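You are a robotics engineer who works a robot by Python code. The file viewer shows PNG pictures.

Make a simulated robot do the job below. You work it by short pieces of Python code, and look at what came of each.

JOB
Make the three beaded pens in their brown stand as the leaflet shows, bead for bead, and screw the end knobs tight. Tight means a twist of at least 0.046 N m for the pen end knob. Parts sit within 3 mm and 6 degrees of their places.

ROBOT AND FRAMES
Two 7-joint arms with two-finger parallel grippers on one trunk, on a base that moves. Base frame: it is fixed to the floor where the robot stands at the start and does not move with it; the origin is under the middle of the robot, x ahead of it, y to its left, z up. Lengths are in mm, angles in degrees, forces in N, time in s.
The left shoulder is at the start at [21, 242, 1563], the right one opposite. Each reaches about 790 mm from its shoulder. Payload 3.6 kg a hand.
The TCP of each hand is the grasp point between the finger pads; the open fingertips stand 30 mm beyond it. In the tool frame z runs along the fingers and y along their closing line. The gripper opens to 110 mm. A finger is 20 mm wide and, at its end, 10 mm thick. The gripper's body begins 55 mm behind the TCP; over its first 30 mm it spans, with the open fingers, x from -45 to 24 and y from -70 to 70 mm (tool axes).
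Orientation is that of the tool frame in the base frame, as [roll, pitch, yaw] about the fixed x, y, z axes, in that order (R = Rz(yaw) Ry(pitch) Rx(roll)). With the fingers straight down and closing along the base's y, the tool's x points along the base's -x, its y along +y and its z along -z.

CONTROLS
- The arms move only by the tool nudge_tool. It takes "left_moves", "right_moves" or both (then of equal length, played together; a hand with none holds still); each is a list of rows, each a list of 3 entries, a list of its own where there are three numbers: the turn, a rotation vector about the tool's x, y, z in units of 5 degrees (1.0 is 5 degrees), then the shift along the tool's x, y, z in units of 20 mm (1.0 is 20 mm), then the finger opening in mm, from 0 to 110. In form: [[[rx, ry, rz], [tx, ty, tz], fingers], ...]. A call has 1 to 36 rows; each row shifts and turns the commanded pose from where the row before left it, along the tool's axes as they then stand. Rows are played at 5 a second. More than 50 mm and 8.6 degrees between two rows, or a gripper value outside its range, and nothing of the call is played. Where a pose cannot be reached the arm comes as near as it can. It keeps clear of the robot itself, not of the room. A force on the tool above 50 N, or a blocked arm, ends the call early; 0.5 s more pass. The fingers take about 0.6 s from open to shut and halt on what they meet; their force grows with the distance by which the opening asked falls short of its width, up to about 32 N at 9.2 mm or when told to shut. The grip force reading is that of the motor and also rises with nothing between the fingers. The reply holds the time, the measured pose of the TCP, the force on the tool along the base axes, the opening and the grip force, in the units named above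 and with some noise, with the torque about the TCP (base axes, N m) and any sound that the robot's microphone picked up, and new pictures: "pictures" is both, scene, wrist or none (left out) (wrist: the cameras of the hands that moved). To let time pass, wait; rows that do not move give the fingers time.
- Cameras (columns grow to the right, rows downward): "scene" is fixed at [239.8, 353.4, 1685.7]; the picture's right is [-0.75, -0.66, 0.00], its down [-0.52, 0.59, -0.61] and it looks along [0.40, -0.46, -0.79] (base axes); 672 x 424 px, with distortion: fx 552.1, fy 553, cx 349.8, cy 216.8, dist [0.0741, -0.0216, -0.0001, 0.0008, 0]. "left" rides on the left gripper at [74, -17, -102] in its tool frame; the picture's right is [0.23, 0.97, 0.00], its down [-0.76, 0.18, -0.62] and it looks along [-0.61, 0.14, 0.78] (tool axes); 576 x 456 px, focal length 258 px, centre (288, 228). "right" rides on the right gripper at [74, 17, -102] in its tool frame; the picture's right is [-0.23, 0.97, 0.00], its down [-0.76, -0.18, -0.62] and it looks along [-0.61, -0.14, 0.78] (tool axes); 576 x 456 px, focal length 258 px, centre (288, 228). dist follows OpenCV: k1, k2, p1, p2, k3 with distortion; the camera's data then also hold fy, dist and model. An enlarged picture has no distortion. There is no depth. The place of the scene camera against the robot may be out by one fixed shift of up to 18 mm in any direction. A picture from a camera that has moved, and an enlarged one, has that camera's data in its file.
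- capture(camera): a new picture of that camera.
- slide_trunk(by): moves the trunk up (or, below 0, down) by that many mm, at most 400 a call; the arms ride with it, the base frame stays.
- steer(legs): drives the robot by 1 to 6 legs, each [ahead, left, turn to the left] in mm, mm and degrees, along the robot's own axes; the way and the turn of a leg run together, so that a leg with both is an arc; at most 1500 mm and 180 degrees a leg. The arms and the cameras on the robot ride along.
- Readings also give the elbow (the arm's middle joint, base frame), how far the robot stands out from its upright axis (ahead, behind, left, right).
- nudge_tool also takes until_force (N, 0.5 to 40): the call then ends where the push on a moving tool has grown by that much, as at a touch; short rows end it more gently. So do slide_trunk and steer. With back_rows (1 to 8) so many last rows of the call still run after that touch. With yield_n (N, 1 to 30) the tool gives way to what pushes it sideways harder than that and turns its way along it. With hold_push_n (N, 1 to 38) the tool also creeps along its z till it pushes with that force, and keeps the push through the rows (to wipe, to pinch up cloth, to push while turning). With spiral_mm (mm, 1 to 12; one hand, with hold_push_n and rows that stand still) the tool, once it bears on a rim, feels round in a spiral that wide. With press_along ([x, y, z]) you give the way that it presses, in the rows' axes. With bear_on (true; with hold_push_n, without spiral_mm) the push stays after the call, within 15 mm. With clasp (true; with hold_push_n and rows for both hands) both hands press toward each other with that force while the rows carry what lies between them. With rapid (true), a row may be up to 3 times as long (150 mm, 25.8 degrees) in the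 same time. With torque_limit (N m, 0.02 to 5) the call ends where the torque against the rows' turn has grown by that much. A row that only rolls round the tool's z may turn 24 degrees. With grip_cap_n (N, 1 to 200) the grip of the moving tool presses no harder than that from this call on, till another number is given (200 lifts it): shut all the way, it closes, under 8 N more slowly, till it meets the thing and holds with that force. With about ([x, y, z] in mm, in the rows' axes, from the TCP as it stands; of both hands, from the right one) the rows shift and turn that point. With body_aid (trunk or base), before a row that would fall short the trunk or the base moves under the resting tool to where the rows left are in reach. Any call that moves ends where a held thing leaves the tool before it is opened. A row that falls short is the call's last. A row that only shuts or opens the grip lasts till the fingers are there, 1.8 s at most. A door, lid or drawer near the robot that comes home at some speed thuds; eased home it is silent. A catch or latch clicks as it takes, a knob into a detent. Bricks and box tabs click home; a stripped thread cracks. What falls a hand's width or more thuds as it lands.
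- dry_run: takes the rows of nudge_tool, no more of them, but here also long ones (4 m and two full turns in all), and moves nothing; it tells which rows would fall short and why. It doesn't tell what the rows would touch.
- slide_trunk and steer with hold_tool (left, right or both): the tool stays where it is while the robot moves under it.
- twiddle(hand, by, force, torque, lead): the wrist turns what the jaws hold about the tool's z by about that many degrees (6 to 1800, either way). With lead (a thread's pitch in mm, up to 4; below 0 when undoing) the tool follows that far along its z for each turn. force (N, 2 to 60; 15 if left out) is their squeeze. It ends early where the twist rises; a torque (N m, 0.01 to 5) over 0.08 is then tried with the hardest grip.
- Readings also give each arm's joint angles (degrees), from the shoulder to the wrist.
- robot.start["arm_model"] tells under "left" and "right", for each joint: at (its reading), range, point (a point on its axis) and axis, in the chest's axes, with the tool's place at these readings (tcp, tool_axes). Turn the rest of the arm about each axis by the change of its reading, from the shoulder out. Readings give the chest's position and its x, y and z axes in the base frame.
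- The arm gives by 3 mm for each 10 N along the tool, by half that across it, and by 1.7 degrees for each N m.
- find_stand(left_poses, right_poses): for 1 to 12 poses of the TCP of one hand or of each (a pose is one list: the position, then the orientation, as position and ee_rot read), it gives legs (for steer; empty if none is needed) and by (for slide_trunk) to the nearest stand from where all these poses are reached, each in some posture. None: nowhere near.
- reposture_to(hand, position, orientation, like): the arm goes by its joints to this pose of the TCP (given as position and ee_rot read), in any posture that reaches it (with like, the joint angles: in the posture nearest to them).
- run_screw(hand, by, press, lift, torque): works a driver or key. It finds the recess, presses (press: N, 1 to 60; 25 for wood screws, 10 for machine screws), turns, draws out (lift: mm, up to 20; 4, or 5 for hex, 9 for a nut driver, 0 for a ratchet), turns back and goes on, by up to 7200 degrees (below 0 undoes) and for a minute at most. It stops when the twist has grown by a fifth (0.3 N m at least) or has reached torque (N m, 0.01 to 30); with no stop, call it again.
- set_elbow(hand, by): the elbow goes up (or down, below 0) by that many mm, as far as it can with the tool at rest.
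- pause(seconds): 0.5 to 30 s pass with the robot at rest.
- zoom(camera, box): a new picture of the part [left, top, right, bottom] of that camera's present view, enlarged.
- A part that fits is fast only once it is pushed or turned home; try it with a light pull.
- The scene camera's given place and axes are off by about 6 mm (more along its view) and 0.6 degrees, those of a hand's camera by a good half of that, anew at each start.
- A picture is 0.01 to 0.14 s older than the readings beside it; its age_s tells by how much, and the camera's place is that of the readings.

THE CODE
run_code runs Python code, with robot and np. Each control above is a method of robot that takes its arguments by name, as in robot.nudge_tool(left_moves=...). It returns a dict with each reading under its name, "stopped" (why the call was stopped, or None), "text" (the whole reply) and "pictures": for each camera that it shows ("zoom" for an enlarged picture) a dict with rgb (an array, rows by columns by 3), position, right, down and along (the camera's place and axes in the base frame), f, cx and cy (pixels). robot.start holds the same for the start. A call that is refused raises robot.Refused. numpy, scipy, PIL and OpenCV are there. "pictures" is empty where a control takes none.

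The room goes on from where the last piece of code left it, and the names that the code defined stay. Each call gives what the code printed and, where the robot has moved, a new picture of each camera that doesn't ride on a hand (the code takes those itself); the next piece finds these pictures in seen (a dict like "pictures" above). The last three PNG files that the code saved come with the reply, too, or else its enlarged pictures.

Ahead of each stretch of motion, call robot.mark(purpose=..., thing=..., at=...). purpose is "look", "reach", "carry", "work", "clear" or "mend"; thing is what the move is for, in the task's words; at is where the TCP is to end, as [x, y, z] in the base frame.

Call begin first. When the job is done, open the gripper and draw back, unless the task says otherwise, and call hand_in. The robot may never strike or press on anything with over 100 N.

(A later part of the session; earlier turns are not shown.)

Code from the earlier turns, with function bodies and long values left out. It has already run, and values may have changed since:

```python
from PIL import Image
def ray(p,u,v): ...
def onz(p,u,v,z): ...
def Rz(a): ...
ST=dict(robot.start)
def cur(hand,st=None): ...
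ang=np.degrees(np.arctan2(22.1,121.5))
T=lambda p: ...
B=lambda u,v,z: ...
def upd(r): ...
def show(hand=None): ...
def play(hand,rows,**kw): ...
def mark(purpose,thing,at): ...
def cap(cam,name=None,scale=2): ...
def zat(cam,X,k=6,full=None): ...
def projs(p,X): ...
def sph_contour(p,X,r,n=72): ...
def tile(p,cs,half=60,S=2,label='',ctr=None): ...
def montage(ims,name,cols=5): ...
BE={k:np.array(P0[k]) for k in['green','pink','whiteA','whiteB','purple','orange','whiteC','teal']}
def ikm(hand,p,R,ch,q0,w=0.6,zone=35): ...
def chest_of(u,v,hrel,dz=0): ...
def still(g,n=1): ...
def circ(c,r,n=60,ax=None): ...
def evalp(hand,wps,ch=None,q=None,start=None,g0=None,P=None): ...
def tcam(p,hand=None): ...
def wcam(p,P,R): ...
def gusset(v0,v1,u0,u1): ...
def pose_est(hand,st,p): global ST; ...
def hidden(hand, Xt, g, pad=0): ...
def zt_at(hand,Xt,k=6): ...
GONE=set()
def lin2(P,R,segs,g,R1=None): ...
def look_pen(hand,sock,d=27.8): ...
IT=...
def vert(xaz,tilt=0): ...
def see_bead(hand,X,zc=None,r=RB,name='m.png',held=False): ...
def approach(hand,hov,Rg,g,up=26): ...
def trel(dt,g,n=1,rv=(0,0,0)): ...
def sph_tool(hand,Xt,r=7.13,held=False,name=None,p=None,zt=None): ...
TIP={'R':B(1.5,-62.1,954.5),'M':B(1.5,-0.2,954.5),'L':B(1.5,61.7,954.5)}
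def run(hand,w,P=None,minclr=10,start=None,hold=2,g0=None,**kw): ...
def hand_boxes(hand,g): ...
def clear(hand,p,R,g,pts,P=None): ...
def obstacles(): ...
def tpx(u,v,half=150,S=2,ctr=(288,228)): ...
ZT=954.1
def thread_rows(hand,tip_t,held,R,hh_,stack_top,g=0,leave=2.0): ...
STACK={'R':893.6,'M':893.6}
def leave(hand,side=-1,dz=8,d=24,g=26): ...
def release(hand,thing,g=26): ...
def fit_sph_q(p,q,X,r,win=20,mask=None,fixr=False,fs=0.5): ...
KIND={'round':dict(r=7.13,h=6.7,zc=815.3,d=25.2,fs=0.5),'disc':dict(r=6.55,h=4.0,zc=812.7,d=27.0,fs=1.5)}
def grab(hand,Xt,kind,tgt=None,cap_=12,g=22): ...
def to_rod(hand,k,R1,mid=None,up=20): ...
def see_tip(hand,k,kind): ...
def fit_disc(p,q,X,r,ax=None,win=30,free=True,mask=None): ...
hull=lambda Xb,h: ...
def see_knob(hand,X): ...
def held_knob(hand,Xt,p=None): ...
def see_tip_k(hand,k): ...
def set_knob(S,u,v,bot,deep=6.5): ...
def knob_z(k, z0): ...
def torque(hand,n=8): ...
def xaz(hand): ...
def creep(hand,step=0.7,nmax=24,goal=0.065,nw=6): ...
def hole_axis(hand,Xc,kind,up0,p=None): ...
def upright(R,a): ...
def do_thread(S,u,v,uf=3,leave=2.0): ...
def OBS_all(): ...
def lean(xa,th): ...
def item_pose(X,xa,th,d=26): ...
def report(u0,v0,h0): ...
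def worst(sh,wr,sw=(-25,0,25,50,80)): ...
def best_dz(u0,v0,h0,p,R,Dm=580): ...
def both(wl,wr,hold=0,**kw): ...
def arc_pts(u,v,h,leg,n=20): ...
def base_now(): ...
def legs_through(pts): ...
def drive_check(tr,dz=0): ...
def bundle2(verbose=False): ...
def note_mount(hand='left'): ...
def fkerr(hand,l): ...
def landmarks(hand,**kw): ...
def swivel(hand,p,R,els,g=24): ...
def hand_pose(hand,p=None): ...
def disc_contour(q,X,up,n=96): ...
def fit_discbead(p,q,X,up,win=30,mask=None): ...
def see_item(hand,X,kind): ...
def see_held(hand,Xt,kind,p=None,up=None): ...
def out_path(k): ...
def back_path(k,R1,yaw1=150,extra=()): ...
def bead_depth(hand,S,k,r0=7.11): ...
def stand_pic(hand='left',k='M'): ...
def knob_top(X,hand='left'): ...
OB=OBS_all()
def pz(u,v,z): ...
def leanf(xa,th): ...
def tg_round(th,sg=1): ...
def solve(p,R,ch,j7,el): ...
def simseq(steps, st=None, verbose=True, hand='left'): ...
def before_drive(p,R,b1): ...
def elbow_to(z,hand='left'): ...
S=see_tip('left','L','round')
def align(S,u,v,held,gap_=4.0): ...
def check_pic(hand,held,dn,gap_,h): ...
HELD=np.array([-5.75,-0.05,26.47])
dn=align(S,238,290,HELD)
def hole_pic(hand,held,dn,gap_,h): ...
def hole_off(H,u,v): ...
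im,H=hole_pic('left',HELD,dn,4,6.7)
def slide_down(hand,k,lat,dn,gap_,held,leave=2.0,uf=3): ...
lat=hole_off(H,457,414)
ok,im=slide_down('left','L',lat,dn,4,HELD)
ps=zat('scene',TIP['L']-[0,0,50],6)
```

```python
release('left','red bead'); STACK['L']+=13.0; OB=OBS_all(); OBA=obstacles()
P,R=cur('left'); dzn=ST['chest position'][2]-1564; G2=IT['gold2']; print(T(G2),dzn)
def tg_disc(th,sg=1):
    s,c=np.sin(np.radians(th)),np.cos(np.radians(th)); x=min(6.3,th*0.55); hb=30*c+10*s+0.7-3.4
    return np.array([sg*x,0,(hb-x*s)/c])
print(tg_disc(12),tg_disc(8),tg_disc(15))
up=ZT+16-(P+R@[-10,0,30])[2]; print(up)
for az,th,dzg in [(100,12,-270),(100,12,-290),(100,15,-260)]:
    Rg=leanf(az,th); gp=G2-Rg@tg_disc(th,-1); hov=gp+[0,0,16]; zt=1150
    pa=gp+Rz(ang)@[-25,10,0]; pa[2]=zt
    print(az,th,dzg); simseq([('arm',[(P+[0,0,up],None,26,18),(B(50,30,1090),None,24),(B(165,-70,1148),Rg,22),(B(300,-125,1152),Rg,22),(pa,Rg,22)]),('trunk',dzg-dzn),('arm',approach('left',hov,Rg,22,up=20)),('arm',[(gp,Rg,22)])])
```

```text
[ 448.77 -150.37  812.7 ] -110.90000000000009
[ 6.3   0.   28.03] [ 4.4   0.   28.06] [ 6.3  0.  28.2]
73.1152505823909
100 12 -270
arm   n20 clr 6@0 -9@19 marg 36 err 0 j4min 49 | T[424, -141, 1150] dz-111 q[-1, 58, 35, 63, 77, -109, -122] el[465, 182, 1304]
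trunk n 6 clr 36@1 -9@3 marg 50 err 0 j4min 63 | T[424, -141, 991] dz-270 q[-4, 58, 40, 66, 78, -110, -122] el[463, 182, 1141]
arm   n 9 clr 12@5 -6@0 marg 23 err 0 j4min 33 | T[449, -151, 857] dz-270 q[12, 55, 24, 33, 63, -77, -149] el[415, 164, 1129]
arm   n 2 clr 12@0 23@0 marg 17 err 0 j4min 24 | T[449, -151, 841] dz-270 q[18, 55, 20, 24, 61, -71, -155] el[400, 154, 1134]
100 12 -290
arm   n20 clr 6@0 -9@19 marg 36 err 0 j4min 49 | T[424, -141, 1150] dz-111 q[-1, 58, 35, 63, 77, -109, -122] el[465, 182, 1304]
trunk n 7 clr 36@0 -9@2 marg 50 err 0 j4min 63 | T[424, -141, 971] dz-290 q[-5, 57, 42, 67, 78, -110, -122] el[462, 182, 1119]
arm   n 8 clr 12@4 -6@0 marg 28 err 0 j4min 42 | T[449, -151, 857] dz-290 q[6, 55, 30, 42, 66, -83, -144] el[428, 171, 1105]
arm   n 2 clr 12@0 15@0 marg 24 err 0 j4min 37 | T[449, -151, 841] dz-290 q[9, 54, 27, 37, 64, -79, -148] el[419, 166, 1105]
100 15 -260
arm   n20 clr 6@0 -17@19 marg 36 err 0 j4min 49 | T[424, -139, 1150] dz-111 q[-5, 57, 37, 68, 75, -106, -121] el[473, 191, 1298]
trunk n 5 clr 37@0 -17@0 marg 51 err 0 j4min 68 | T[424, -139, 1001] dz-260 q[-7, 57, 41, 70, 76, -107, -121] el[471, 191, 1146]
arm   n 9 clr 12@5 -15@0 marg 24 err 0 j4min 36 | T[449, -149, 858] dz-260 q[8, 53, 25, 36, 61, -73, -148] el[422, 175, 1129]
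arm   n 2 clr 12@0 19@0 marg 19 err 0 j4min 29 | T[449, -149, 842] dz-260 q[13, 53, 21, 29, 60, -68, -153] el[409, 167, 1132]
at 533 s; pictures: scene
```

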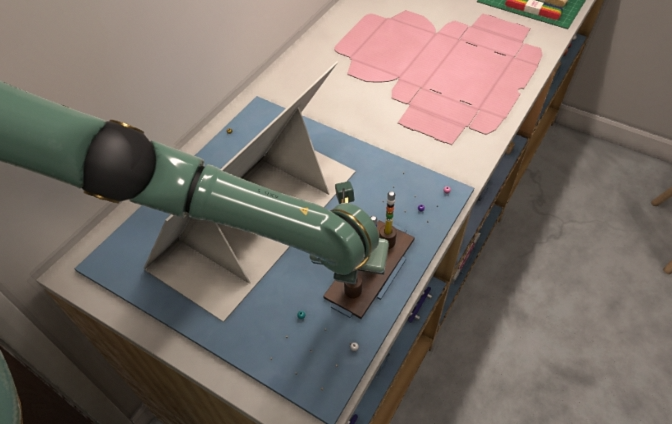

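```python
show('left'); az,th,dzg=100,12,-290
Rg=leanf(az,th); gp=G2-Rg@tg_disc(th,-1); hov=gp+[0,0,16]
pa=B(415,-165,1120)
w=[(P+[0,0,up],None,26,18),(B(50,30,1090),None,24),(B(165,-75,1148),Rg,22),(B(300,-140,1150),Rg,22),(pa,Rg,22)]
for d in (0,8,14,20,26):
    st,el=elbow_to(T(ST['left_elbow'])[2]-d); print(d,st['q'].round(0),el.round(0))
    simseq([('arm',w),('trunk',dzg-dzn),('arm',approach('left',hov,Rg,22,up=20)),('arm',[(gp,Rg,22)])],st)
```

```text
left T [  0.77  67.96 928.4 ] z [0.147, -0.396, -0.906] x [0.308, -0.852, 0.423] gap 26.4 gf 0.1 F [-0.1, -0.6, -0.2] M [0.0, -0.01, 0.03] 
   q [32.8, 17.8, -35.9, 50.7, 33.3, -88.8, -56.7] elbow T [ 220.52  250.68 1207.9 ]
   stopped: None | clock 532.7
0 [ 32.  17. -34.  50.  32. -89. -58.] [ 218.  253. 1208.]
arm   n20 clr 6@0 20@19 marg 35 err 0 j4min 49 | T[415, -165, 1120] dz-111 q[11, 59, 23, 49, 71, -98, -130] el[436, 162, 1312]
trunk n 7 clr 45@0 18@5 marg 42 err 0 j4min 49 | T[415, -165, 941] dz-290 q[5, 59, 30, 55, 74, -99, -129] el[438, 162, 1127]
arm   n 8 clr 12@4 7@3 marg 28 err 0 j4min 42 | T[449, -151, 857] dz-290 q[5, 55, 28, 42, 68, -82, -144] el[431, 170, 1108]
arm   n 2 clr 12@0 12@0 marg 25 err 0 j4min 37 | T[449, -151, 841] dz-290 q[9, 55, 25, 37, 66, -78, -147] el[421, 166, 1107]
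8 [ 30.  13. -24.  50.  24. -89. -62.] [ 214.  269. 1200.]
arm   n20 clr 6@0 34@19 marg 30 err 0 j4min 49 | T[415, -165, 1120] dz-111 q[15, 55, 30, 49, 62, -102, -133] el[421, 163, 1300]
trunk n 7 clr 45@0 33@5 marg 39 err 0 j4min 49 | T[415, -165, 941] dz-290 q[10, 55, 36, 55, 66, -104, -132] el[420, 163, 1111]
arm   n 8 clr 12@4 18@4 marg 26 err 0 j4min 42 | T[449, -151, 857] dz-290 q[8, 53, 35, 42, 60, -85, -146] el[421, 172, 1099]
arm   n 2 clr 12@0 22@0 marg 23 err 0 j4min 37 | T[449, -151, 841] dz-290 q[11, 53, 32, 37, 59, -81, -149] el[413, 167, 1100]
14 [ 29.   9. -14.  50.  16. -88. -67.] [ 207.  285. 1194.]
arm   n20 clr 6@0 47@19 marg 28 err 0 j4min 49 | T[415, -165, 1120] dz-111 q[19, 52, 36, 49, 55, -104, -135] el[406, 163, 1291]
trunk n 7 clr 45@0 47@0 marg 37 err 0 j4min 49 | T[415, -165, 941] dz-290 q[15, 51, 42, 55, 58, -108, -134] el[402, 162, 1100]
arm   n 8 clr 12@4 24@4 marg 25 err 0 j4min 42 | T[449, -151, 857] dz-290 q[11, 50, 40, 42, 54, -87, -147] el[411, 172, 1092]
arm   n 2 clr 12@0 24@0 marg 22 err 0 j4min 37 | T[449, -151, 841] dz-290 q[13, 51, 37, 37, 54, -82, -150] el[406, 167, 1095]
20 [ 28.   3.   1.  51.   2. -86. -75.] [ 193.  309. 1190.]
arm   n20 clr 6@0 58@19 marg 24 err 0 j4min 49 | T[415, -165, 1120] dz-111 q[24, 48, 44, 49, 45, -107, -139] el[386, 162, 1285]
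trunk n 7 clr 45@0 58@0 marg 33 err 0 j4min 49 | T[415, -165, 941] dz-290 q[22, 47, 49, 55, 48, -110, -139] el[379, 160, 1092]
arm   n 8 clr 12@4 24@4 marg 22 err 0 j4min 42 | T[449, -151, 857] dz-290 q[14, 48, 46, 42, 48, -89, -150] el[400, 171, 1087]
arm   n 2 clr 12@0 24@0 marg 20 err 0 j4min 37 | T[449, -151, 841] dz-290 q[15, 49, 43, 37, 48, -84, -152] el[399, 167, 1091]
26 [ 28.   2.   3.  51.  -0. -85. -77.] [ 191.  314. 1189.]
arm   n20 clr 6@0 58@19 marg 23 err 0 j4min 49 | T[415, -165, 1120] dz-111 q[24, 48, 45, 49, 44, -107, -140] el[384, 162, 1284]
trunk n 7 clr 45@0 58@0 marg 32 err 0 j4min 49 | T[415, -165, 941] dz-290 q[22, 47, 50, 55, 47, -110, -139] el[377, 160, 1091]
arm   n 8 clr 12@4 24@4 marg 22 err 0 j4min 42 | T[449, -151, 857] dz-290 q[14, 48, 47, 42, 47, -89, -150] el[399, 171, 1086]
arm   n 2 clr 12@0 24@0 marg 20 err 0 j4min 37 | T[449, -151, 841] dz-290 q[15, 49, 43, 37, 47, -84, -152] el[398, 167, 1091]
at 533 s; pictures: none, as the robot has not moved
```

```python
mark('reach','gold bead',gp)
r=upd(robot.set_elbow(hand='left',by=-18)); show('left')
P,R=cur('left'); w[0]=(P+[0,0,up],None,26,18)
simseq([('arm',w),('trunk',dzg-dzn),('arm',approach('left',hov,Rg,22,up=20)),('arm',[(gp,Rg,22)])])
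e=evalp('left',w,P=OB); assert e['clr'][1]>25
r=run('left',w,minclr=4,hold=0); show('left')
simseq([('trunk',dzg-dzn),('arm',approach('left',hov,Rg,22,up=20)),('arm',[(gp,Rg,22)])])
cap('left','m.png',2);
```

```text
left T [  0.97  67.92 928.4 ] z [0.145, -0.392, -0.909] x [0.309, -0.854, 0.418] gap 26.4 gf 0.0 F [-0.3, -0.8, -0.3] M [0.02, 0.03, -0.02] 
   q [29.2, 10.9, -17.6, 50.6, 18.8, -88.7, -65.6] elbow T [ 210.26  278.67 1194.1 ]
   stopped: None | clock 533.6
arm   n20 clr 6@0 42@19 marg 29 err 0 j4min 49 | T[415, -165, 1120] dz-111 q[17, 53, 34, 49, 57, -104, -134] el[411, 163, 1294]
trunk n 7 clr 45@0 42@0 marg 38 err 0 j4min 49 | T[415, -165, 941] dz-290 q[14, 52, 40, 55, 61, -107, -133] el[409, 163, 1104]
arm   n 8 clr 12@4 24@4 marg 25 err 0 j4min 42 | T[449, -151, 857] dz-290 q[10, 51, 38, 42, 56, -86, -147] el[414, 172, 1095]
arm   n 2 clr 12@0 24@0 marg 22 err 0 j4min 36 | T[449, -151, 841] dz-290 q[12, 51, 36, 36, 55, -82, -150] el[409, 167, 1097]
(19, 'every row is in reach') {'n': 19, 'clr': [6, 43], 'margin': 28, 'err': np.float64(0.0), 'dq': 7, 'elb_z': 1184, 'elb_u': 410, 'q': array([  17.,   53.,   35.,   49.,   58., -104., -134.])}
left T [ 414.36 -161.66 1119.4 ] z [0.032, -0.211, -0.977] x [0.171, -0.962, 0.213] gap 22.0 gf 0.0 F [-0.4, -0.1, 0.0] M [-0.02, 0.02, 0.01] 
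   q [14.6, 53.1, 35.1, 51.6, 60.0, -104.2, -132.7] elbow T [ 417.23  169.27 1288.8 ]
   stopped: None | clock 537.7
trunk n 7 clr 45@0 37@1 marg 39 err 0 j4min 51 | T[414, -162, 940] dz-290 q[11, 52, 40, 57, 63, -106, -132] el[415, 167, 1102]
arm   n 8 clr 12@4 23@4 marg 26 err 0 j4min 42 | T[449, -151, 857] dz-290 q[9, 51, 37, 42, 58, -86, -146] el[416, 172, 1096]
arm   n 2 clr 12@0 24@0 marg 22 err 0 j4min 36 | T[449, -151, 841] dz-290 q[12, 52, 34, 36, 56, -81, -150] el[410, 167, 1098]
at 538 s; pictures: scene, m.png
```

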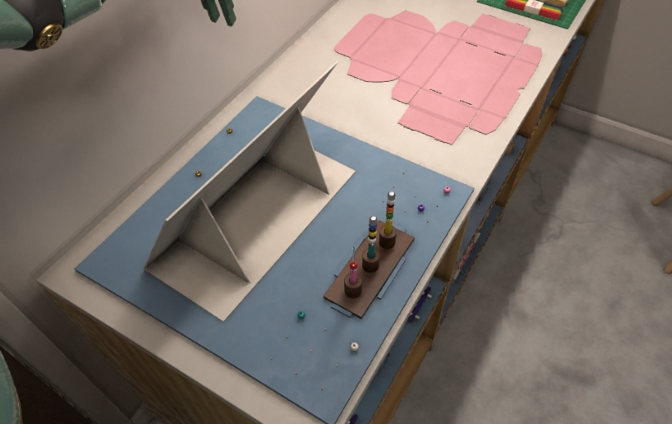

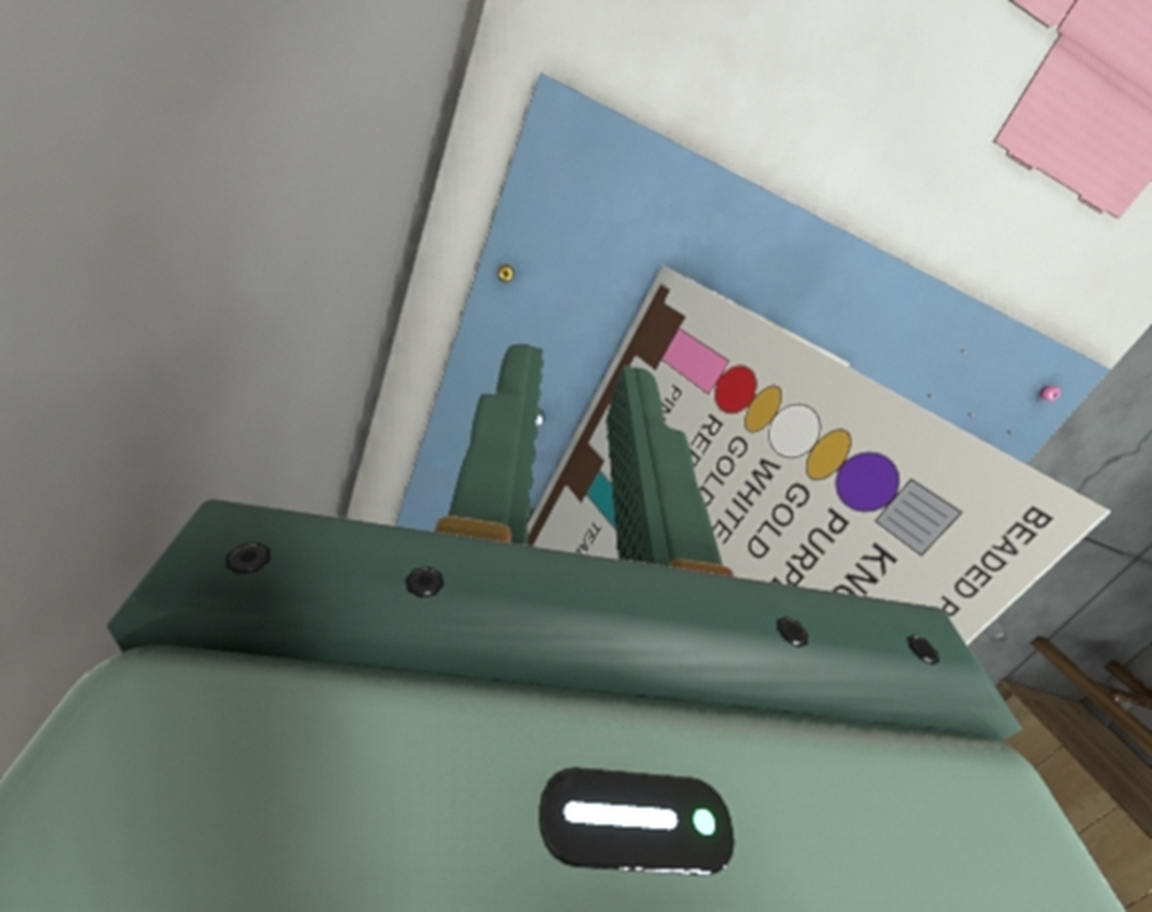

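```python
r=upd(robot.slide_trunk(by=float(dzg-dzn))); show('left')
w=[(hov+[0,0,22]+Rz(ang)@[-4,0,0],Rg,22,30),(hov+[0,0,8],Rg,22,14),(hov,Rg,22,6)]
r=run('left',w,minclr=9); show('left')
Xt,ok,im=see_item('left',G2,'disc'); montage([im,Image.fromarray(cap('left')['rgb'])],'m.png',2)
```

```text
left T [ 414.13 -164.06  940.9 ] z [0.036, -0.21, -0.977] x [0.173, -0.962, 0.213] gap 22.0 gf 0.1 F [0.6, -0.3, 0.1] M [0.01, 0.01, 0.0] 
   q [3.1, 59.2, 31.5, 56.4, 74.6, -99.4, -128.2] elbow T [ 443.27  167.17 1126.9 ]
   stopped: None | clock 540.5
(7, 'every row is in reach') {'n': 7, 'clr': [12, 8], 'margin': 29, 'err': np.float64(0.0), 'dq': 5, 'elb_z': 1108, 'elb_u': 443, 'q': array([   5.,   55.,   28.,   42.,   68.,  -82., -143.])}
Traceback (most recent call last):
  File "code162", line 3, in <module>
    r=run('left',w,minclr=9); show('left')
  File "code60", line 8, in run
    assert 'every' in d[1] and min(e['clr'])>=minclr
           ^^^^^^^^^^^^^^^^^^^^^^^^^^^^^^^^^^^^^^^^^
AssertionError
at 540 s; pictures: scene
```

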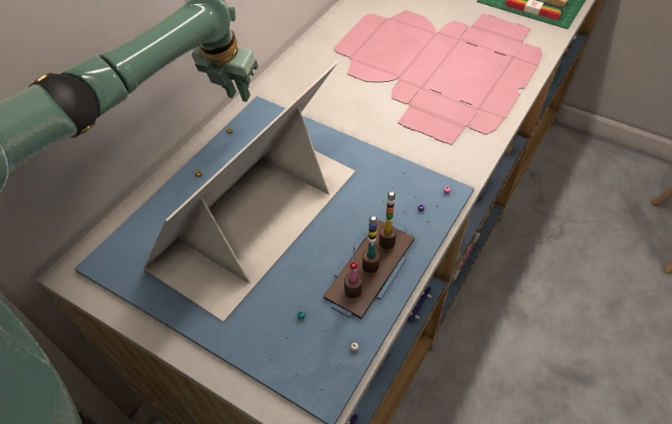

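```python
st,el=elbow_to(1127-32); print(st['q'].round(0),el.round(0))
r=upd(robot.set_elbow(hand='left',by=-32)); show('left')
r=run('left',w,minclr=9); show('left')
Xt,ok,im=see_item('left',G2,'disc'); montage([im,Image.fromarray(cap('left')['rgb'])],'m.png',2)
```

```text
[  16.   50.   45.   56.   56. -109. -135.] [ 398.  164. 1095.]
left T [ 414.67 -162.74  941.2 ] z [0.034, -0.209, -0.977] x [0.173, -0.962, 0.211] gap 22.0 gf 0.0 F [-0.1, -0.4, -0.5] M [-0.03, -0.05, 0.0] 
   q [13.1, 51.6, 42.3, 56.6, 60.9, -107.9, -132.7] elbow T [ 408.7   164.31 1098.3 ]
   stopped: None | clock 541.3
(7, 'every row is in reach') {'n': 7, 'clr': [12, 24], 'margin': 25, 'err': np.float64(0.0), 'dq': 5, 'elb_z': 1090, 'elb_u': 416, 'q': array([  10.,   51.,   40.,   42.,   56.,  -87., -147.])}
left T [ 447.5  -152.14  856.5 ] z [0.034, -0.209, -0.977] x [0.173, -0.962, 0.211] gap 22.0 gf 0.1 F [0.7, -0.1, 0.4] M [0.02, 0.0, -0.03] 
   q [9.8, 50.6, 40.2, 42.8, 55.9, -87.0, -146.7] elbow T [ 414.45  171.91 1090.7 ]
   stopped: None | clock 543.5
item [ 448.79 -149.61  812.7 ] tool [-11.23  -0.74  42.79] ok 1.0 z [856.5, 857.1, 858.2]
at 544 s; pictures: scene, m.png
```

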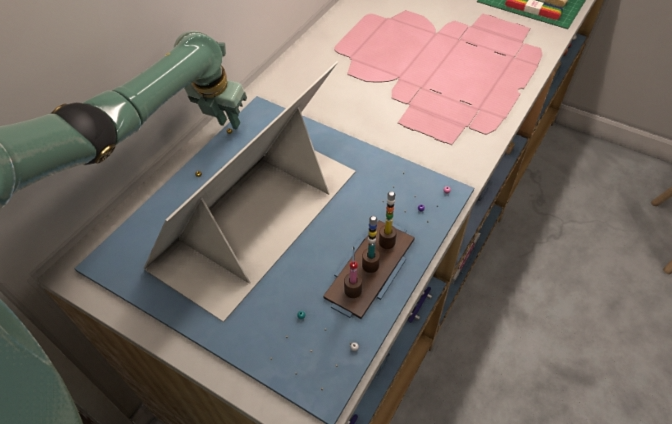

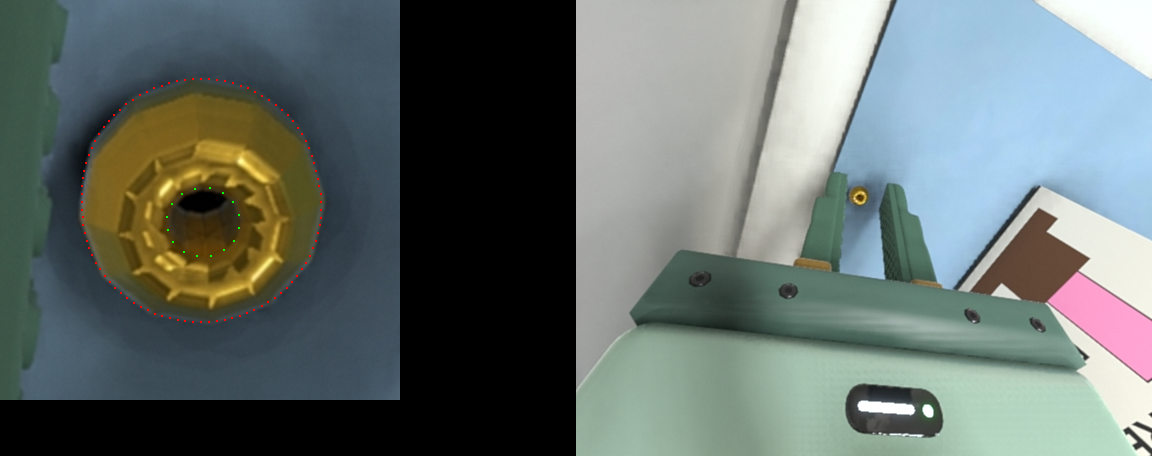

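```python
TG=np.array([-6.0,0,27.8])
hz,ok,im=grab('left',Xt,'disc',tgt=TG); show('left'); print([T(a) for a in hand_pose('left')[2]])
ps=zat('scene',G2,6)
montage([im,Image.fromarray(ps['rgb'])],'m.png',2)
```

```text
F [0.04, -0.05, 0.57]
held [-5.17 -0.22 27.8 ] ok 0.97 gap 12.9 grip 10.2
left T [ 448.89 -147.82  841.  ] z [0.036, -0.208, -0.977] x [0.168, -0.963, 0.211] gap 12.9 gf 10.2 F [0.5, 0.8, 1.3] M [0.03, -0.04, 0.0] 
   q [10.6, 50.4, 38.8, 39.7, 55.1, -83.5, -149.1] elbow T [ 412.9   170.05 1090.8 ]
   stopped: None | clock 545.7
[array([ 448.89, -147.82,  841.  ]), array([ 449.99, -147.42,  842.38]), array([ 448.97, -149.01,  843.45])]
at 546 s; pictures: scene, m.png
```

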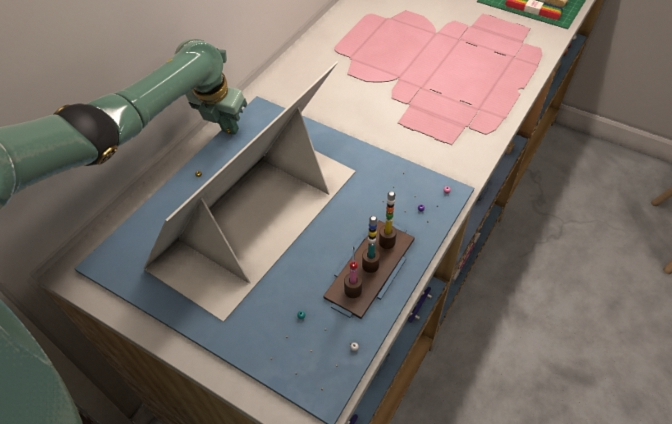

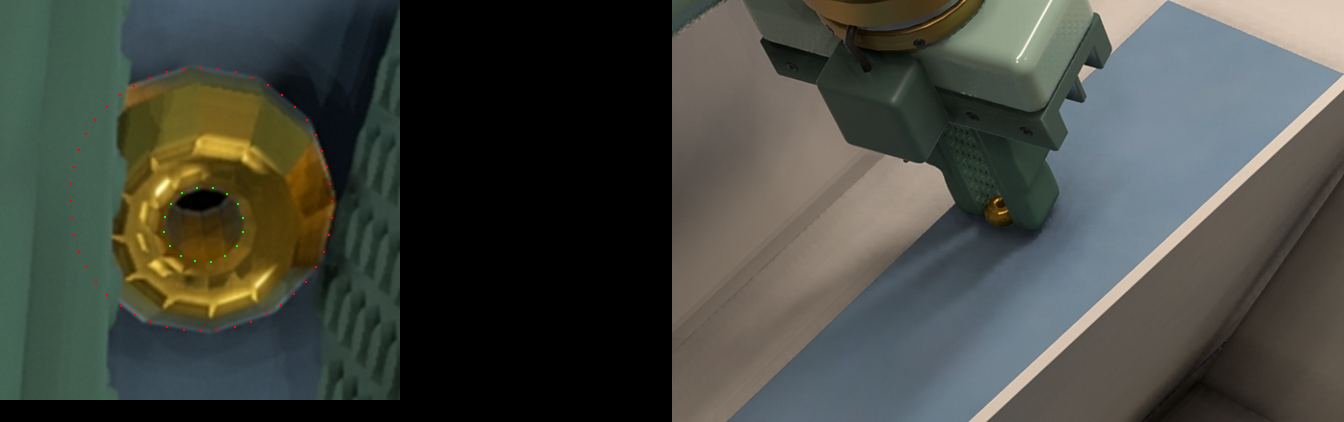

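```python
HELD=np.array([-5.3,-0.2,28.1]); P,R=cur('left'); dzn=ST['chest position'][2]-1564; dzl=-110
R1=Rz(8)@R; hv=TIP['L']+[0,0,20]-R1@(HELD+[3.5,1.0,0])
w1=[(P+[0,0,16],None,0,14),(B(430,-155,895),None,0,25),(B(400,-168,945),None,0,30)]
w2=[(B(300,-145,1148),None,0),(B(165,-75,1148),R1,0),(hv+Rz(ang)@[30,-26,55],R1,0),(hv+[0,0,3],R1,0,22),(hv,R1,0,5)]
simseq([('arm',w1),('trunk',dzl-dzn),('arm',w2),('arm',[(hv-[0,0,62],R1,0)])])
mark('carry','gold bead onto the pink pen',hv); GONE.add('gold2')
r=run('left',w1,minclr=9,hold=0,g0=13)
r=upd(robot.slide_trunk(by=float(dzl-dzn))); show('left')
assert r['stopped'] is None and ST['left_finger_gap']>12
r=run('left',w2,minclr=12,hold=3,g0=13); show('left')
S=see_tip('left','L','disc'); montage(S['ims'],'m.png',2)
```

```text
arm   n 8 clr 11@0 24@0 marg 23 err 0 j4min 40 | T[400, -168, 945] dz-291 q[15, 52, 37, 56, 62, -108, -131] el[404, 160, 1103]
trunk n 7 clr 60@0 50@0 marg 40 err 0 j4min 49 | T[400, -168, 1126] dz-110 q[19, 53, 32, 49, 58, -104, -132] el[405, 160, 1296]
arm   n17 clr 17@16 50@0 marg 27 err 0 j4min 49 | T[2, 67, 1002] dz-110 q[27, 10, -2, 68, 34, -110, -73] el[219, 281, 1194]
arm   n 5 clr 5@2 50@4 marg 33 err 0 j4min 52 | T[2, 67, 940] dz-110 q[29, 11, -8, 52, 29, -92, -78] el[213, 273, 1201]
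(7, 'every row is in reach') {'n': 7, 'clr': [11, 24], 'margin': 23, 'err': np.float64(0.0), 'dq': 5, 'elb_z': 1090, 'elb_u': 417, 'q': array([  15.,   53.,   38.,   55.,   62., -107., -131.])}
left T [ 400.25 -168.24 1127.1 ] z [0.036, -0.208, -0.977] x [0.168, -0.963, 0.211] gap 13.0 gf 10.6 F [-0.1, 0.5, 0.5] M [-0.03, -0.01, 0.0] 
   q [13.8, 58.5, 23.0, 50.0, 69.4, -100.2, -128.8] elbow T [ 427.58  161.39 1308.3 ]
   stopped: None | clock 550.1
(16, 'every row is in reach') {'n': 16, 'clr': [16, 28], 'margin': 32, 'err': np.float64(0.0), 'dq': 10, 'elb_z': 1204, 'elb_u': 428, 'q': array([  29.,   19.,  -17.,   69.,   48., -110.,  -64.])}
left T [   0.68   66.86 1002.9 ] z [0.068, -0.202, -0.977] x [0.303, -0.929, 0.213] gap 13.0 gf 10.6 F [0.2, -0.1, 0.0] M [0.0, 0.0, 0.01] 
   q [29.4, 20.3, -19.0, 67.9, 49.2, -108.9, -62.8] elbow T [ 241.5  242.5 1208.2]
   stopped: None | clock 554.9
held [-5.38 -0.23 28.1 ] ok 0.97 gap 13.0 grip 10.6
tip expected in tool [-6.01  0.05 48.43] z [1002.9, 1002.1, 1003.3]
at 555 s; pictures: scene, m.png
```

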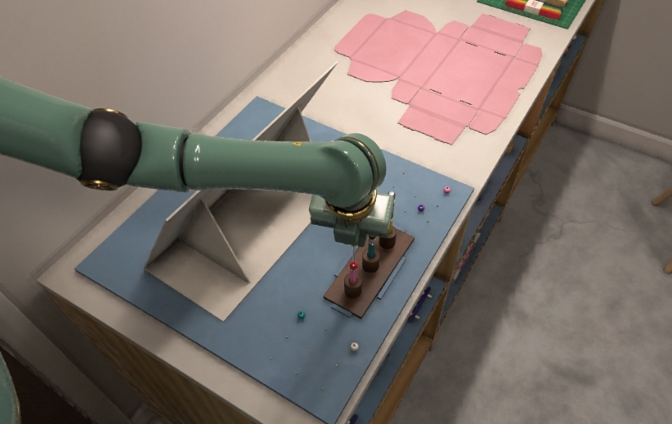

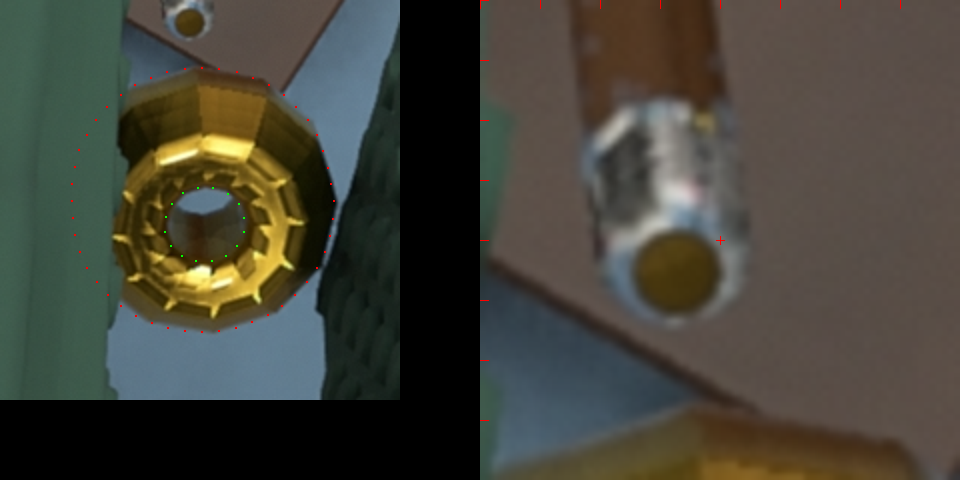

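```python
HELD=S['held'].copy()
dn=align(S,197,272,HELD); show('left'); TIP['L']=0.5*(TIP['L']+S['tipw'])
def rod_pic(hand,held,dn,gap_,h):
    t0=h+gap_; p=zt_at(hand,held+dn*(t0+22),k=6); q=tcam(p); ax=np.linalg.svd(dn[None])[2][[1,2,0]].T
    side=np.cross(dn,held+dn*t0-q['position']); side/=np.linalg.norm(side); ts=np.arange(t0,t0+45,1.5)
    cs=[projs(q,[held+t*dn+s*1.5*side for t in ts for s in(-1,1)]),projs(q,circ(held+dn*(t0+5.9),1.5,16,ax)),projs(q,circ(held+dn*(t0+ZT-854),15.5,60,ax))]
    return tile(p,cs,150,3,ctr=(288,228))
rod_pic('left',HELD,dn,4,4.0).save('m.png')
```

```text
tip [  2.81  63.21 954.1 ] lateral [ 2.94 -0.52  0.64] gap 16.0
left T [  3.63  64.09 989.  ] z [0.069, -0.201, -0.977] x [0.303, -0.929, 0.213] gap 13.0 gf 10.3 F [0.6, 0.3, -0.9] M [-0.05, -0.03, -0.01] 
   q [29.4, 20.5, -19.9, 65.3, 48.0, -105.2, -64.6] elbow T [ 243.18  241.68 1206.5 ]
   stopped: None | clock 555.9
at 556 s; pictures: scene, m.png
```

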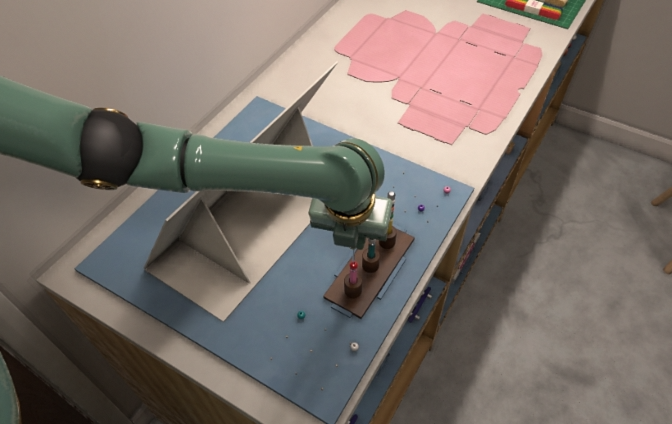

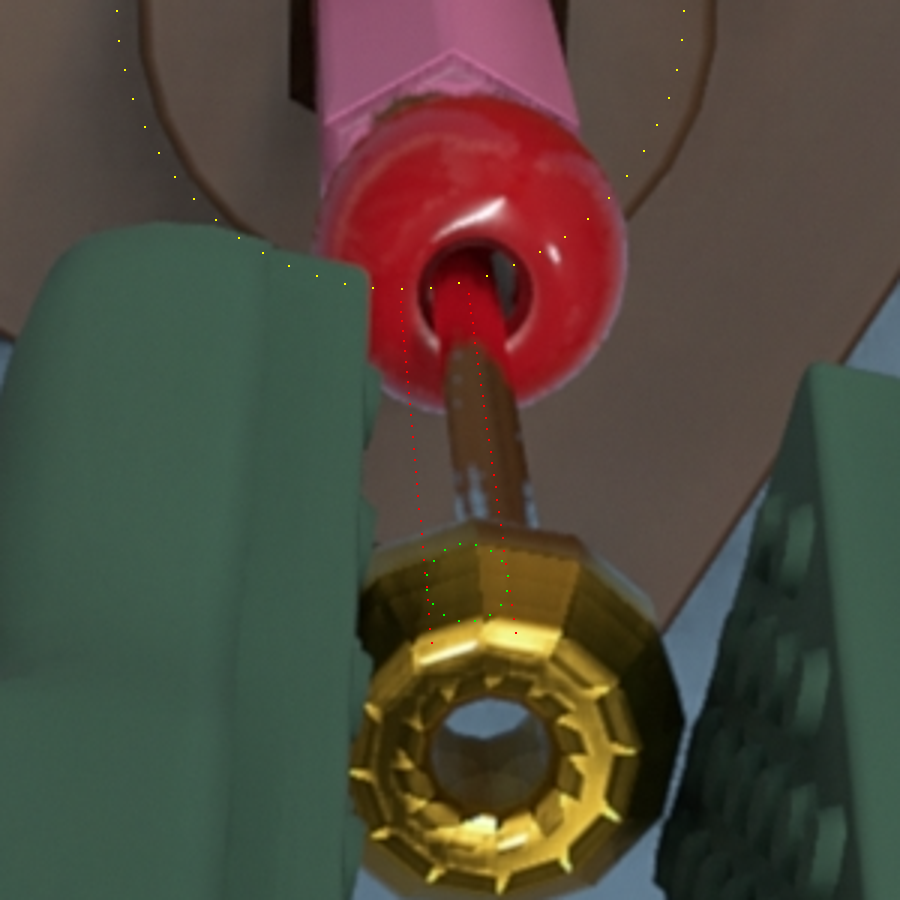

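```python
def pen_off(hand,k,held,dn,t0,zb):
    # lateral offsets (tool) of the socket and of the top bead from the held bead's axis
    out=[]
    X=held+dn*(t0+ZT-854); p=zt_at(hand,X,k=5); q=tcam(p); ax=np.linalg.svd(dn[None])[2][[1,2,0]].T
    x,c,ok=fit_disc(p,q,X,15.5,ax=ax,win=20,free=False); o,d=ray(q,x[0],x[1]); t=((X-o)@dn)/(d@dn); print('socket off',o+t*d-X,round(ok,2)); out.append(tile(p,[c[::2]],110,2,ctr=x[:2]))
    X=held+dn*(t0+ZT-zb); p=zt_at(hand,X,k=6); q=tcam(p)
    x,c,ok=fit_sph_q(p,q,X,7.11,win=20); o,d=ray(q,x[0],x[1]); t=((X-o)@dn)/(d@dn); print('bead off',o+t*d-X,round(ok,2),x[2].round(2)); out.append(tile(p,[c[::2]],110,2,ctr=x[:2]))
    return out
ims=pen_off('left','L',HELD,dn,8,900.1)
q0=tcam(S['p']); Xt0=S['R'].T@(S['tipw']-S['P']); ax=np.linalg.svd(dn[None])[2][[1,2,0]].T
ims.append(tile(S['p'],[sph_contour(q0,Xt0+dn*(ZT-900.1),7.11,40),projs(q0,circ(Xt0+dn*(ZT-906.7),2.5,24,ax))],220,1,ctr=(288,220)))
montage(ims,'m.png',3)
```

```text
socket off [-0.12  1.84 -0.03] 0.75
bead off [-0.4   2.04 -0.09] 0.9 7.02
at 556 s; pictures: m.png
```

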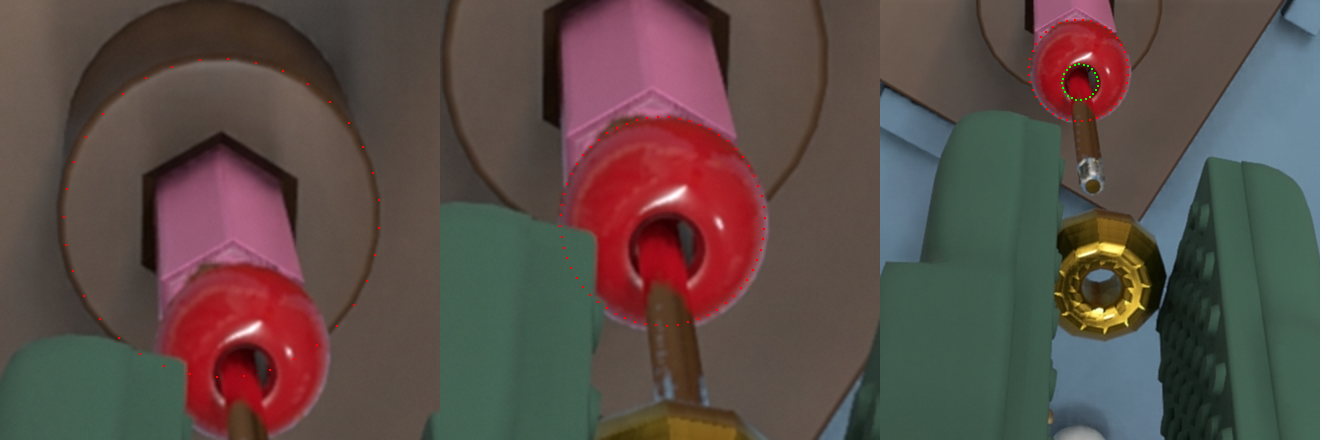

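```python
lat=np.array([-0.25,1.46,0]); lat-=(lat@dn)*dn
mark('carry','gold bead onto the pink pen',cur('left')[0]-[0,0,49.5])
ok,im=slide_down('left','L',lat,dn,4,HELD); show('left'); im.save('m.png')
```

```text
lat [-0.24  1.46 -0.05] total 49.5 went 48.0 F [-0.4, 0.0, 0.6] gap 13.0
left T [  3.1   63.98 941.1 ] z [0.069, -0.201, -0.977] x [0.303, -0.929, 0.213] gap 13.0 gf 10.5 F [-0.4, 0.0, 0.6] M [0.0, 0.01, -0.04] 
   q [31.6, 18.8, -24.1, 52.7, 42.8, -91.1, -70.1] elbow T [ 229.23  247.17 1213.  ]
   stopped: None | clock 559.1
at 559 s; pictures: scene, m.png
```

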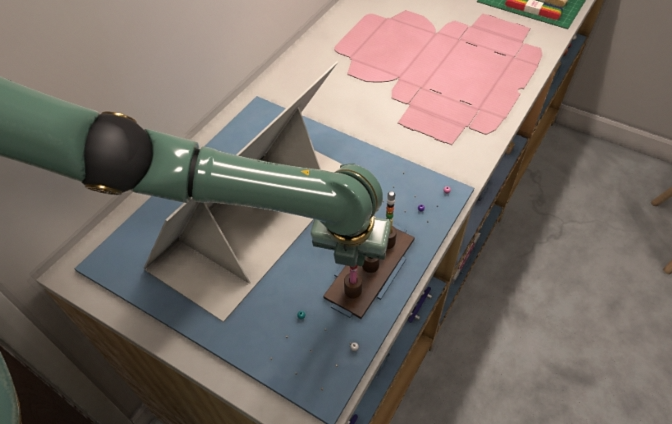

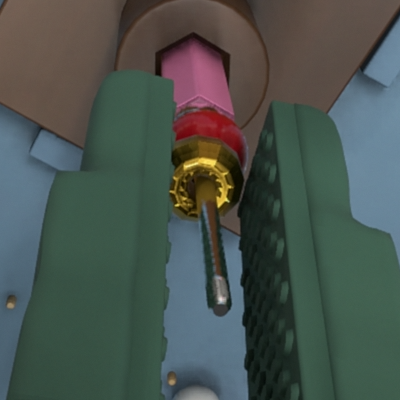

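```python
release('left','gold bead'); STACK['L']+=7.6; OB=OBS_all(); OBA=obstacles()
P,R=cur('left'); dzn=ST['chest position'][2]-1564; W=BE['whiteC']; print(T(W),dzn)
up=ZT+14-(P+R@[-10,0,30])[2]; print(up)
for xa,dzw in [(-25,-180),(-25,-190),(-35,-185)]:
    Rg=vert(xa); gp=W-Rg@[0,0,25.2]; hov=gp+[0,0,20]; pa=hov+[0,0,dzn-dzw]
    w=[(P+[0,0,up],None,26,18),(B(-28,105,1005),None,24),(pa+[0,0,20],Rg,22),(pa,Rg,22,20)]
    print(xa,dzw); s=simseq([('arm',w),('trunk',dzw-dzn),('arm',[(gp,Rg,22)])])
    hv=TIP['L']+[0,0,20+25.2]
    simseq([('arm',[(gp+[0,0,0.1],Rg,0)]),('trunk',-115-dzw),('arm',[(B(-42,135,965),None,0),(B(-15,90,1003),None,0),(hv,None,0,20)]),('arm',[(hv-[0,0,52],None,0)])],s)
```

```text
[-53.11 153.9  815.29] -109.70000000000005
58.84149252092777
-25 -180
arm   n15 clr 5@0 53@0 marg 29 err 0 j4min 49 | T[-53, 154, 931] dz-110 q[31, 6, -13, 49, 40, -95, -25] el[188, 292, 1203]
trunk n 2 clr 53@1 27@1 marg 29 err 0 j4min 49 | T[-53, 154, 860] dz-180 q[31, 6, -13, 49, 41, -95, -25] el[188, 292, 1133]
arm   n 2 clr 52@1 27@0 marg 29 err 0 j4min 42 | T[-53, 154, 840] dz-180 q[33, 6, -15, 42, 39, -87, -28] el[179, 289, 1140]
arm   n 2 clr 52@0 32@0 marg 29 err 0 j4min 42 | T[-53, 154, 841] dz-180 q[33, 6, -15, 42, 39, -87, -28] el[179, 289, 1140]
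trunk n 2 clr 57@0 50@0 marg 29 err 0 j4min 42 | T[-53, 154, 906] dz-115 q[33, 6, -15, 42, 39, -87, -28] el[179, 289, 1205]
arm   n 8 clr 15@6 62@3 marg 29 err 0 j4min 42 | T[3, 63, 999] dz-115 q[31, 15, -4, 61, 52, -113, -27] el[223, 250, 1206]
arm   n 5 clr 3@4 57@3 marg 38 err 0 j4min 47 | T[3, 63, 947] dz-115 q[33, 15, -8, 47, 47, -96, -35] el[213, 246, 1213]
-25 -190
arm   n15 clr 5@0 53@0 marg 29 err 0 j4min 51 | T[-53, 154, 941] dz-110 q[30, 6, -12, 53, 41, -98, -24] el[191, 294, 1201]
trunk n 3 clr 53@2 22@2 marg 29 err 0 j4min 53 | T[-53, 154, 860] dz-190 q[30, 6, -12, 53, 41, -98, -24] el[191, 293, 1120]
arm   n 2 clr 52@1 22@0 marg 29 err 0 j4min 46 | T[-53, 154, 840] dz-190 q[32, 6, -14, 46, 40, -91, -27] el[184, 291, 1126]
arm   n 2 clr 52@0 25@0 marg 29 err 0 j4min 46 | T[-53, 154, 841] dz-190 q[32, 6, -14, 46, 40, -91, -27] el[184, 290, 1126]
trunk n 3 clr 54@0 37@0 marg 29 err 0 j4min 46 | T[-53, 154, 916] dz-115 q[32, 6, -15, 46, 40, -91, -26] el[184, 290, 1201]
arm   n 8 clr 15@6 62@3 marg 29 err 0 j4min 46 | T[3, 63, 999] dz-115 q[31, 15, -4, 61, 52, -113, -27] el[223, 250, 1206]
arm   n 5 clr 3@4 57@3 marg 38 err 0 j4min 47 | T[3, 63, 947] dz-115 q[33, 15, -8, 47, 47, -96, -35] el[213, 246, 1213]
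-35 -185
arm   n14 clr 5@0 53@0 marg 30 err 0 j4min 51 | T[-53, 154, 936] dz-110 q[31, 7, -15, 51, 43, -96, -34] el[191, 290, 1203]
trunk n 3 clr 39@2 22@2 marg 30 err 0 j4min 51 | T[-53, 154, 860] dz-185 q[31, 7, -15, 51, 43, -96, -34] el[191, 289, 1127]
arm   n 2 clr 37@1 22@0 marg 29 err 0 j4min 44 | T[-53, 154, 840] dz-185 q[33, 6, -17, 44, 41, -89, -37] el[183, 287, 1133]
arm   n 2 clr 37@0 26@0 marg 29 err 0 j4min 44 | T[-53, 154, 841] dz-185 q[33, 7, -17, 44, 41, -89, -37] el[183, 287, 1133]
trunk n 2 clr 44@0 46@0 marg 30 err 0 j4min 44 | T[-53, 154, 911] dz-115 q[33, 7, -17, 44, 41, -89, -37] el[183, 287, 1203]
arm   n 8 clr 15@6 61@3 marg 30 err 0 j4min 44 | T[3, 63, 999] dz-115 q[31, 16, -6, 61, 54, -112, -36] el[226, 246, 1207]
arm   n 5 clr 3@4 57@3 marg 39 err 0 j4min 47 | T[3, 63, 947] dz-115 q[33, 16, -10, 47, 48, -96, -44] el[215, 244, 1214]
at 560 s; pictures: scene
```

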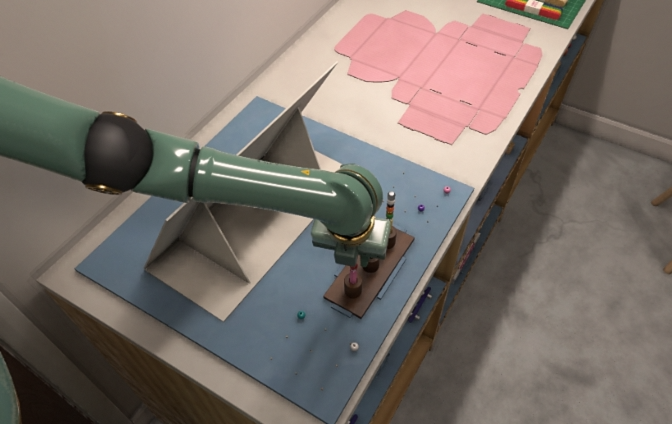

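```python
xa,dzw=-25,-168
Rg=vert(xa); gp=W-Rg@[0,0,25.2]; hov=gp+[0,0,20]; pa=hov+[0,0,dzn-dzw]
w=[(P+[0,0,up+3],None,26,18),(B(-28,105,1005),None,24),(pa+[0,0,20],Rg,22),(pa,Rg,22,20)]
mark('reach','white bead',gp)
r=run('left',w,minclr=4,hold=0); show('left')
s=simseq([('trunk',dzw-dzn),('arm',[(gp,Rg,22)])])
e=clear('left',s['p'],s['R'],22,ikm('left',s['p'],s['R'],chest_of(*base_now(),dzw),s['q'])[2],OB); assert e[1]>28,e
r=upd(robot.slide_trunk(by=float(dzw-dzn))); show('left')
Xt,ok,im=see_item('left',W,'round'); simseq([('arm',[(gp,Rg,22)])])
p=zt_at('left',Xt,k=5); montage([im,Image.fromarray(p['rgb'])],'m.png',2)
```

```text
(14, 'every row is in reach') {'n': 14, 'clr': [5, 52], 'margin': 29, 'err': np.float64(0.0), 'dq': 6, 'elb_z': 1200, 'elb_u': 240, 'q': array([ 32.,   6., -14.,  46.,  40., -91., -27.])}
left T [-53.97 154.25 918.4 ] z [-0.006, 0.005, -1.0] x [0.905, -0.426, -0.007] gap 21.7 gf 0.0 F [0.1, 0.3, 0.1] M [0.01, 0.0, 0.02] 
   q [32.2, 6.0, -13.7, 46.2, 39.8, -91.0, -27.1] elbow T [ 185.65  294.23 1206.  ]
   stopped: None | clock 563.1
trunk n 2 clr 52@1 36@1 marg 29 err 0 j4min 45 | T[-54, 154, 860] dz-168 q[32, 6, -14, 45, 40, -90, -28] el[182, 290, 1149]
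arm   n 2 clr 52@0 36@0 marg 28 err 0 j4min 36 | T[-53, 154, 840] dz-168 q[35, 5, -16, 36, 38, -82, -31] el[170, 287, 1158]
left T [-54.41 153.51 861.5 ] z [-0.004, 0.004, -1.0] x [0.904, -0.427, -0.005] gap 21.7 gf 0.1 F [0.7, 0.5, 0.5] M [0.01, 0.0, -0.02] 
   q [31.1, 4.4, -9.1, 48.8, 36.5, -92.8, -28.2] elbow T [ 184.22  296.42 1139.3 ]
   stopped: None | clock 564.4
item [-53.43 154.3  815.91] tool [ 0.8  -0.5  45.88] by size dz 1.2 ok 1.0 z [861.5, 862.2, 862.1]
arm   n 2 clr 52@0 42@0 marg 27 err 0 j4min 35 | T[-53, 154, 840] dz-166 q[35, 4, -12, 35, 34, -82, -32] el[167, 291, 1159]
at 564 s; pictures: scene, m.png
```

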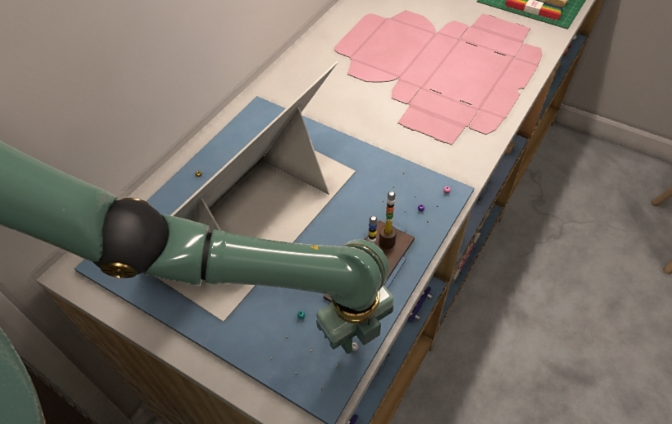

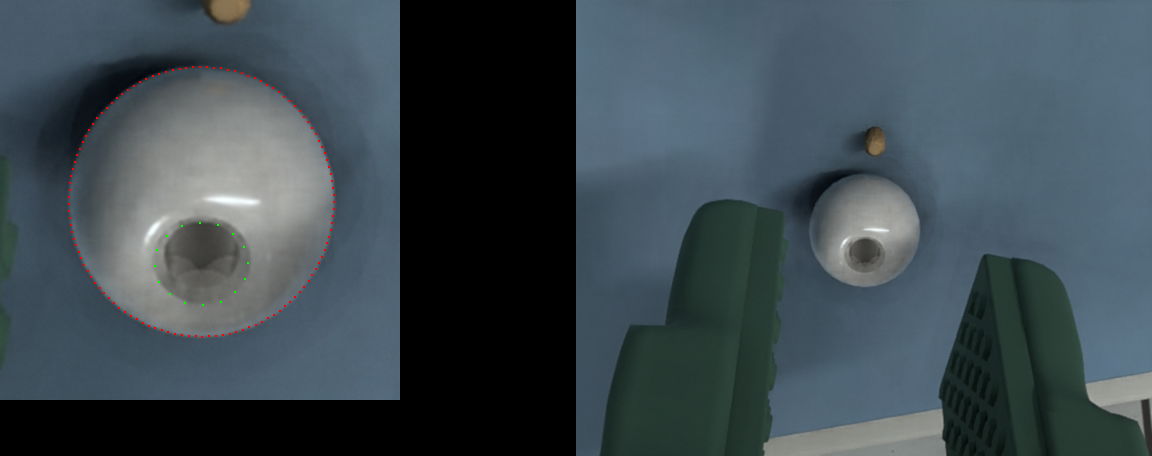

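```python
hz,ok,im=grab('left',Xt,'round',tgt=[0,0,25.4]); show('left')
up0=cur('left')[1].T@[0,0,1.]
a,ok2,im2=hole_axis('left',hz,'round',up0)
montage([im,im2],'m.png',2)
```

```text
F [0.12, 0.06, 0.6]
held [-1.03  0.07 25.4 ] ok 0.99 r 7.21 gap 13.9 grip 10.2
left T [-52.91 154.46 838.8 ] z [-0.002, 0.003, -1.0] x [0.904, -0.427, -0.003] gap 13.9 gf 10.2 F [0.3, -0.2, 0.8] M [0.0, -0.03, -0.01] 
   q [33.6, 4.3, -10.9, 40.1, 34.8, -85.0, -31.4] elbow T [ 171.34  293.78 1148.1 ]
   stopped: None | clock 567.3
hole axis [0.016, -0.006, -1.0] off 1.2 ok 0.82
at 567 s; pictures: scene, m.png
```

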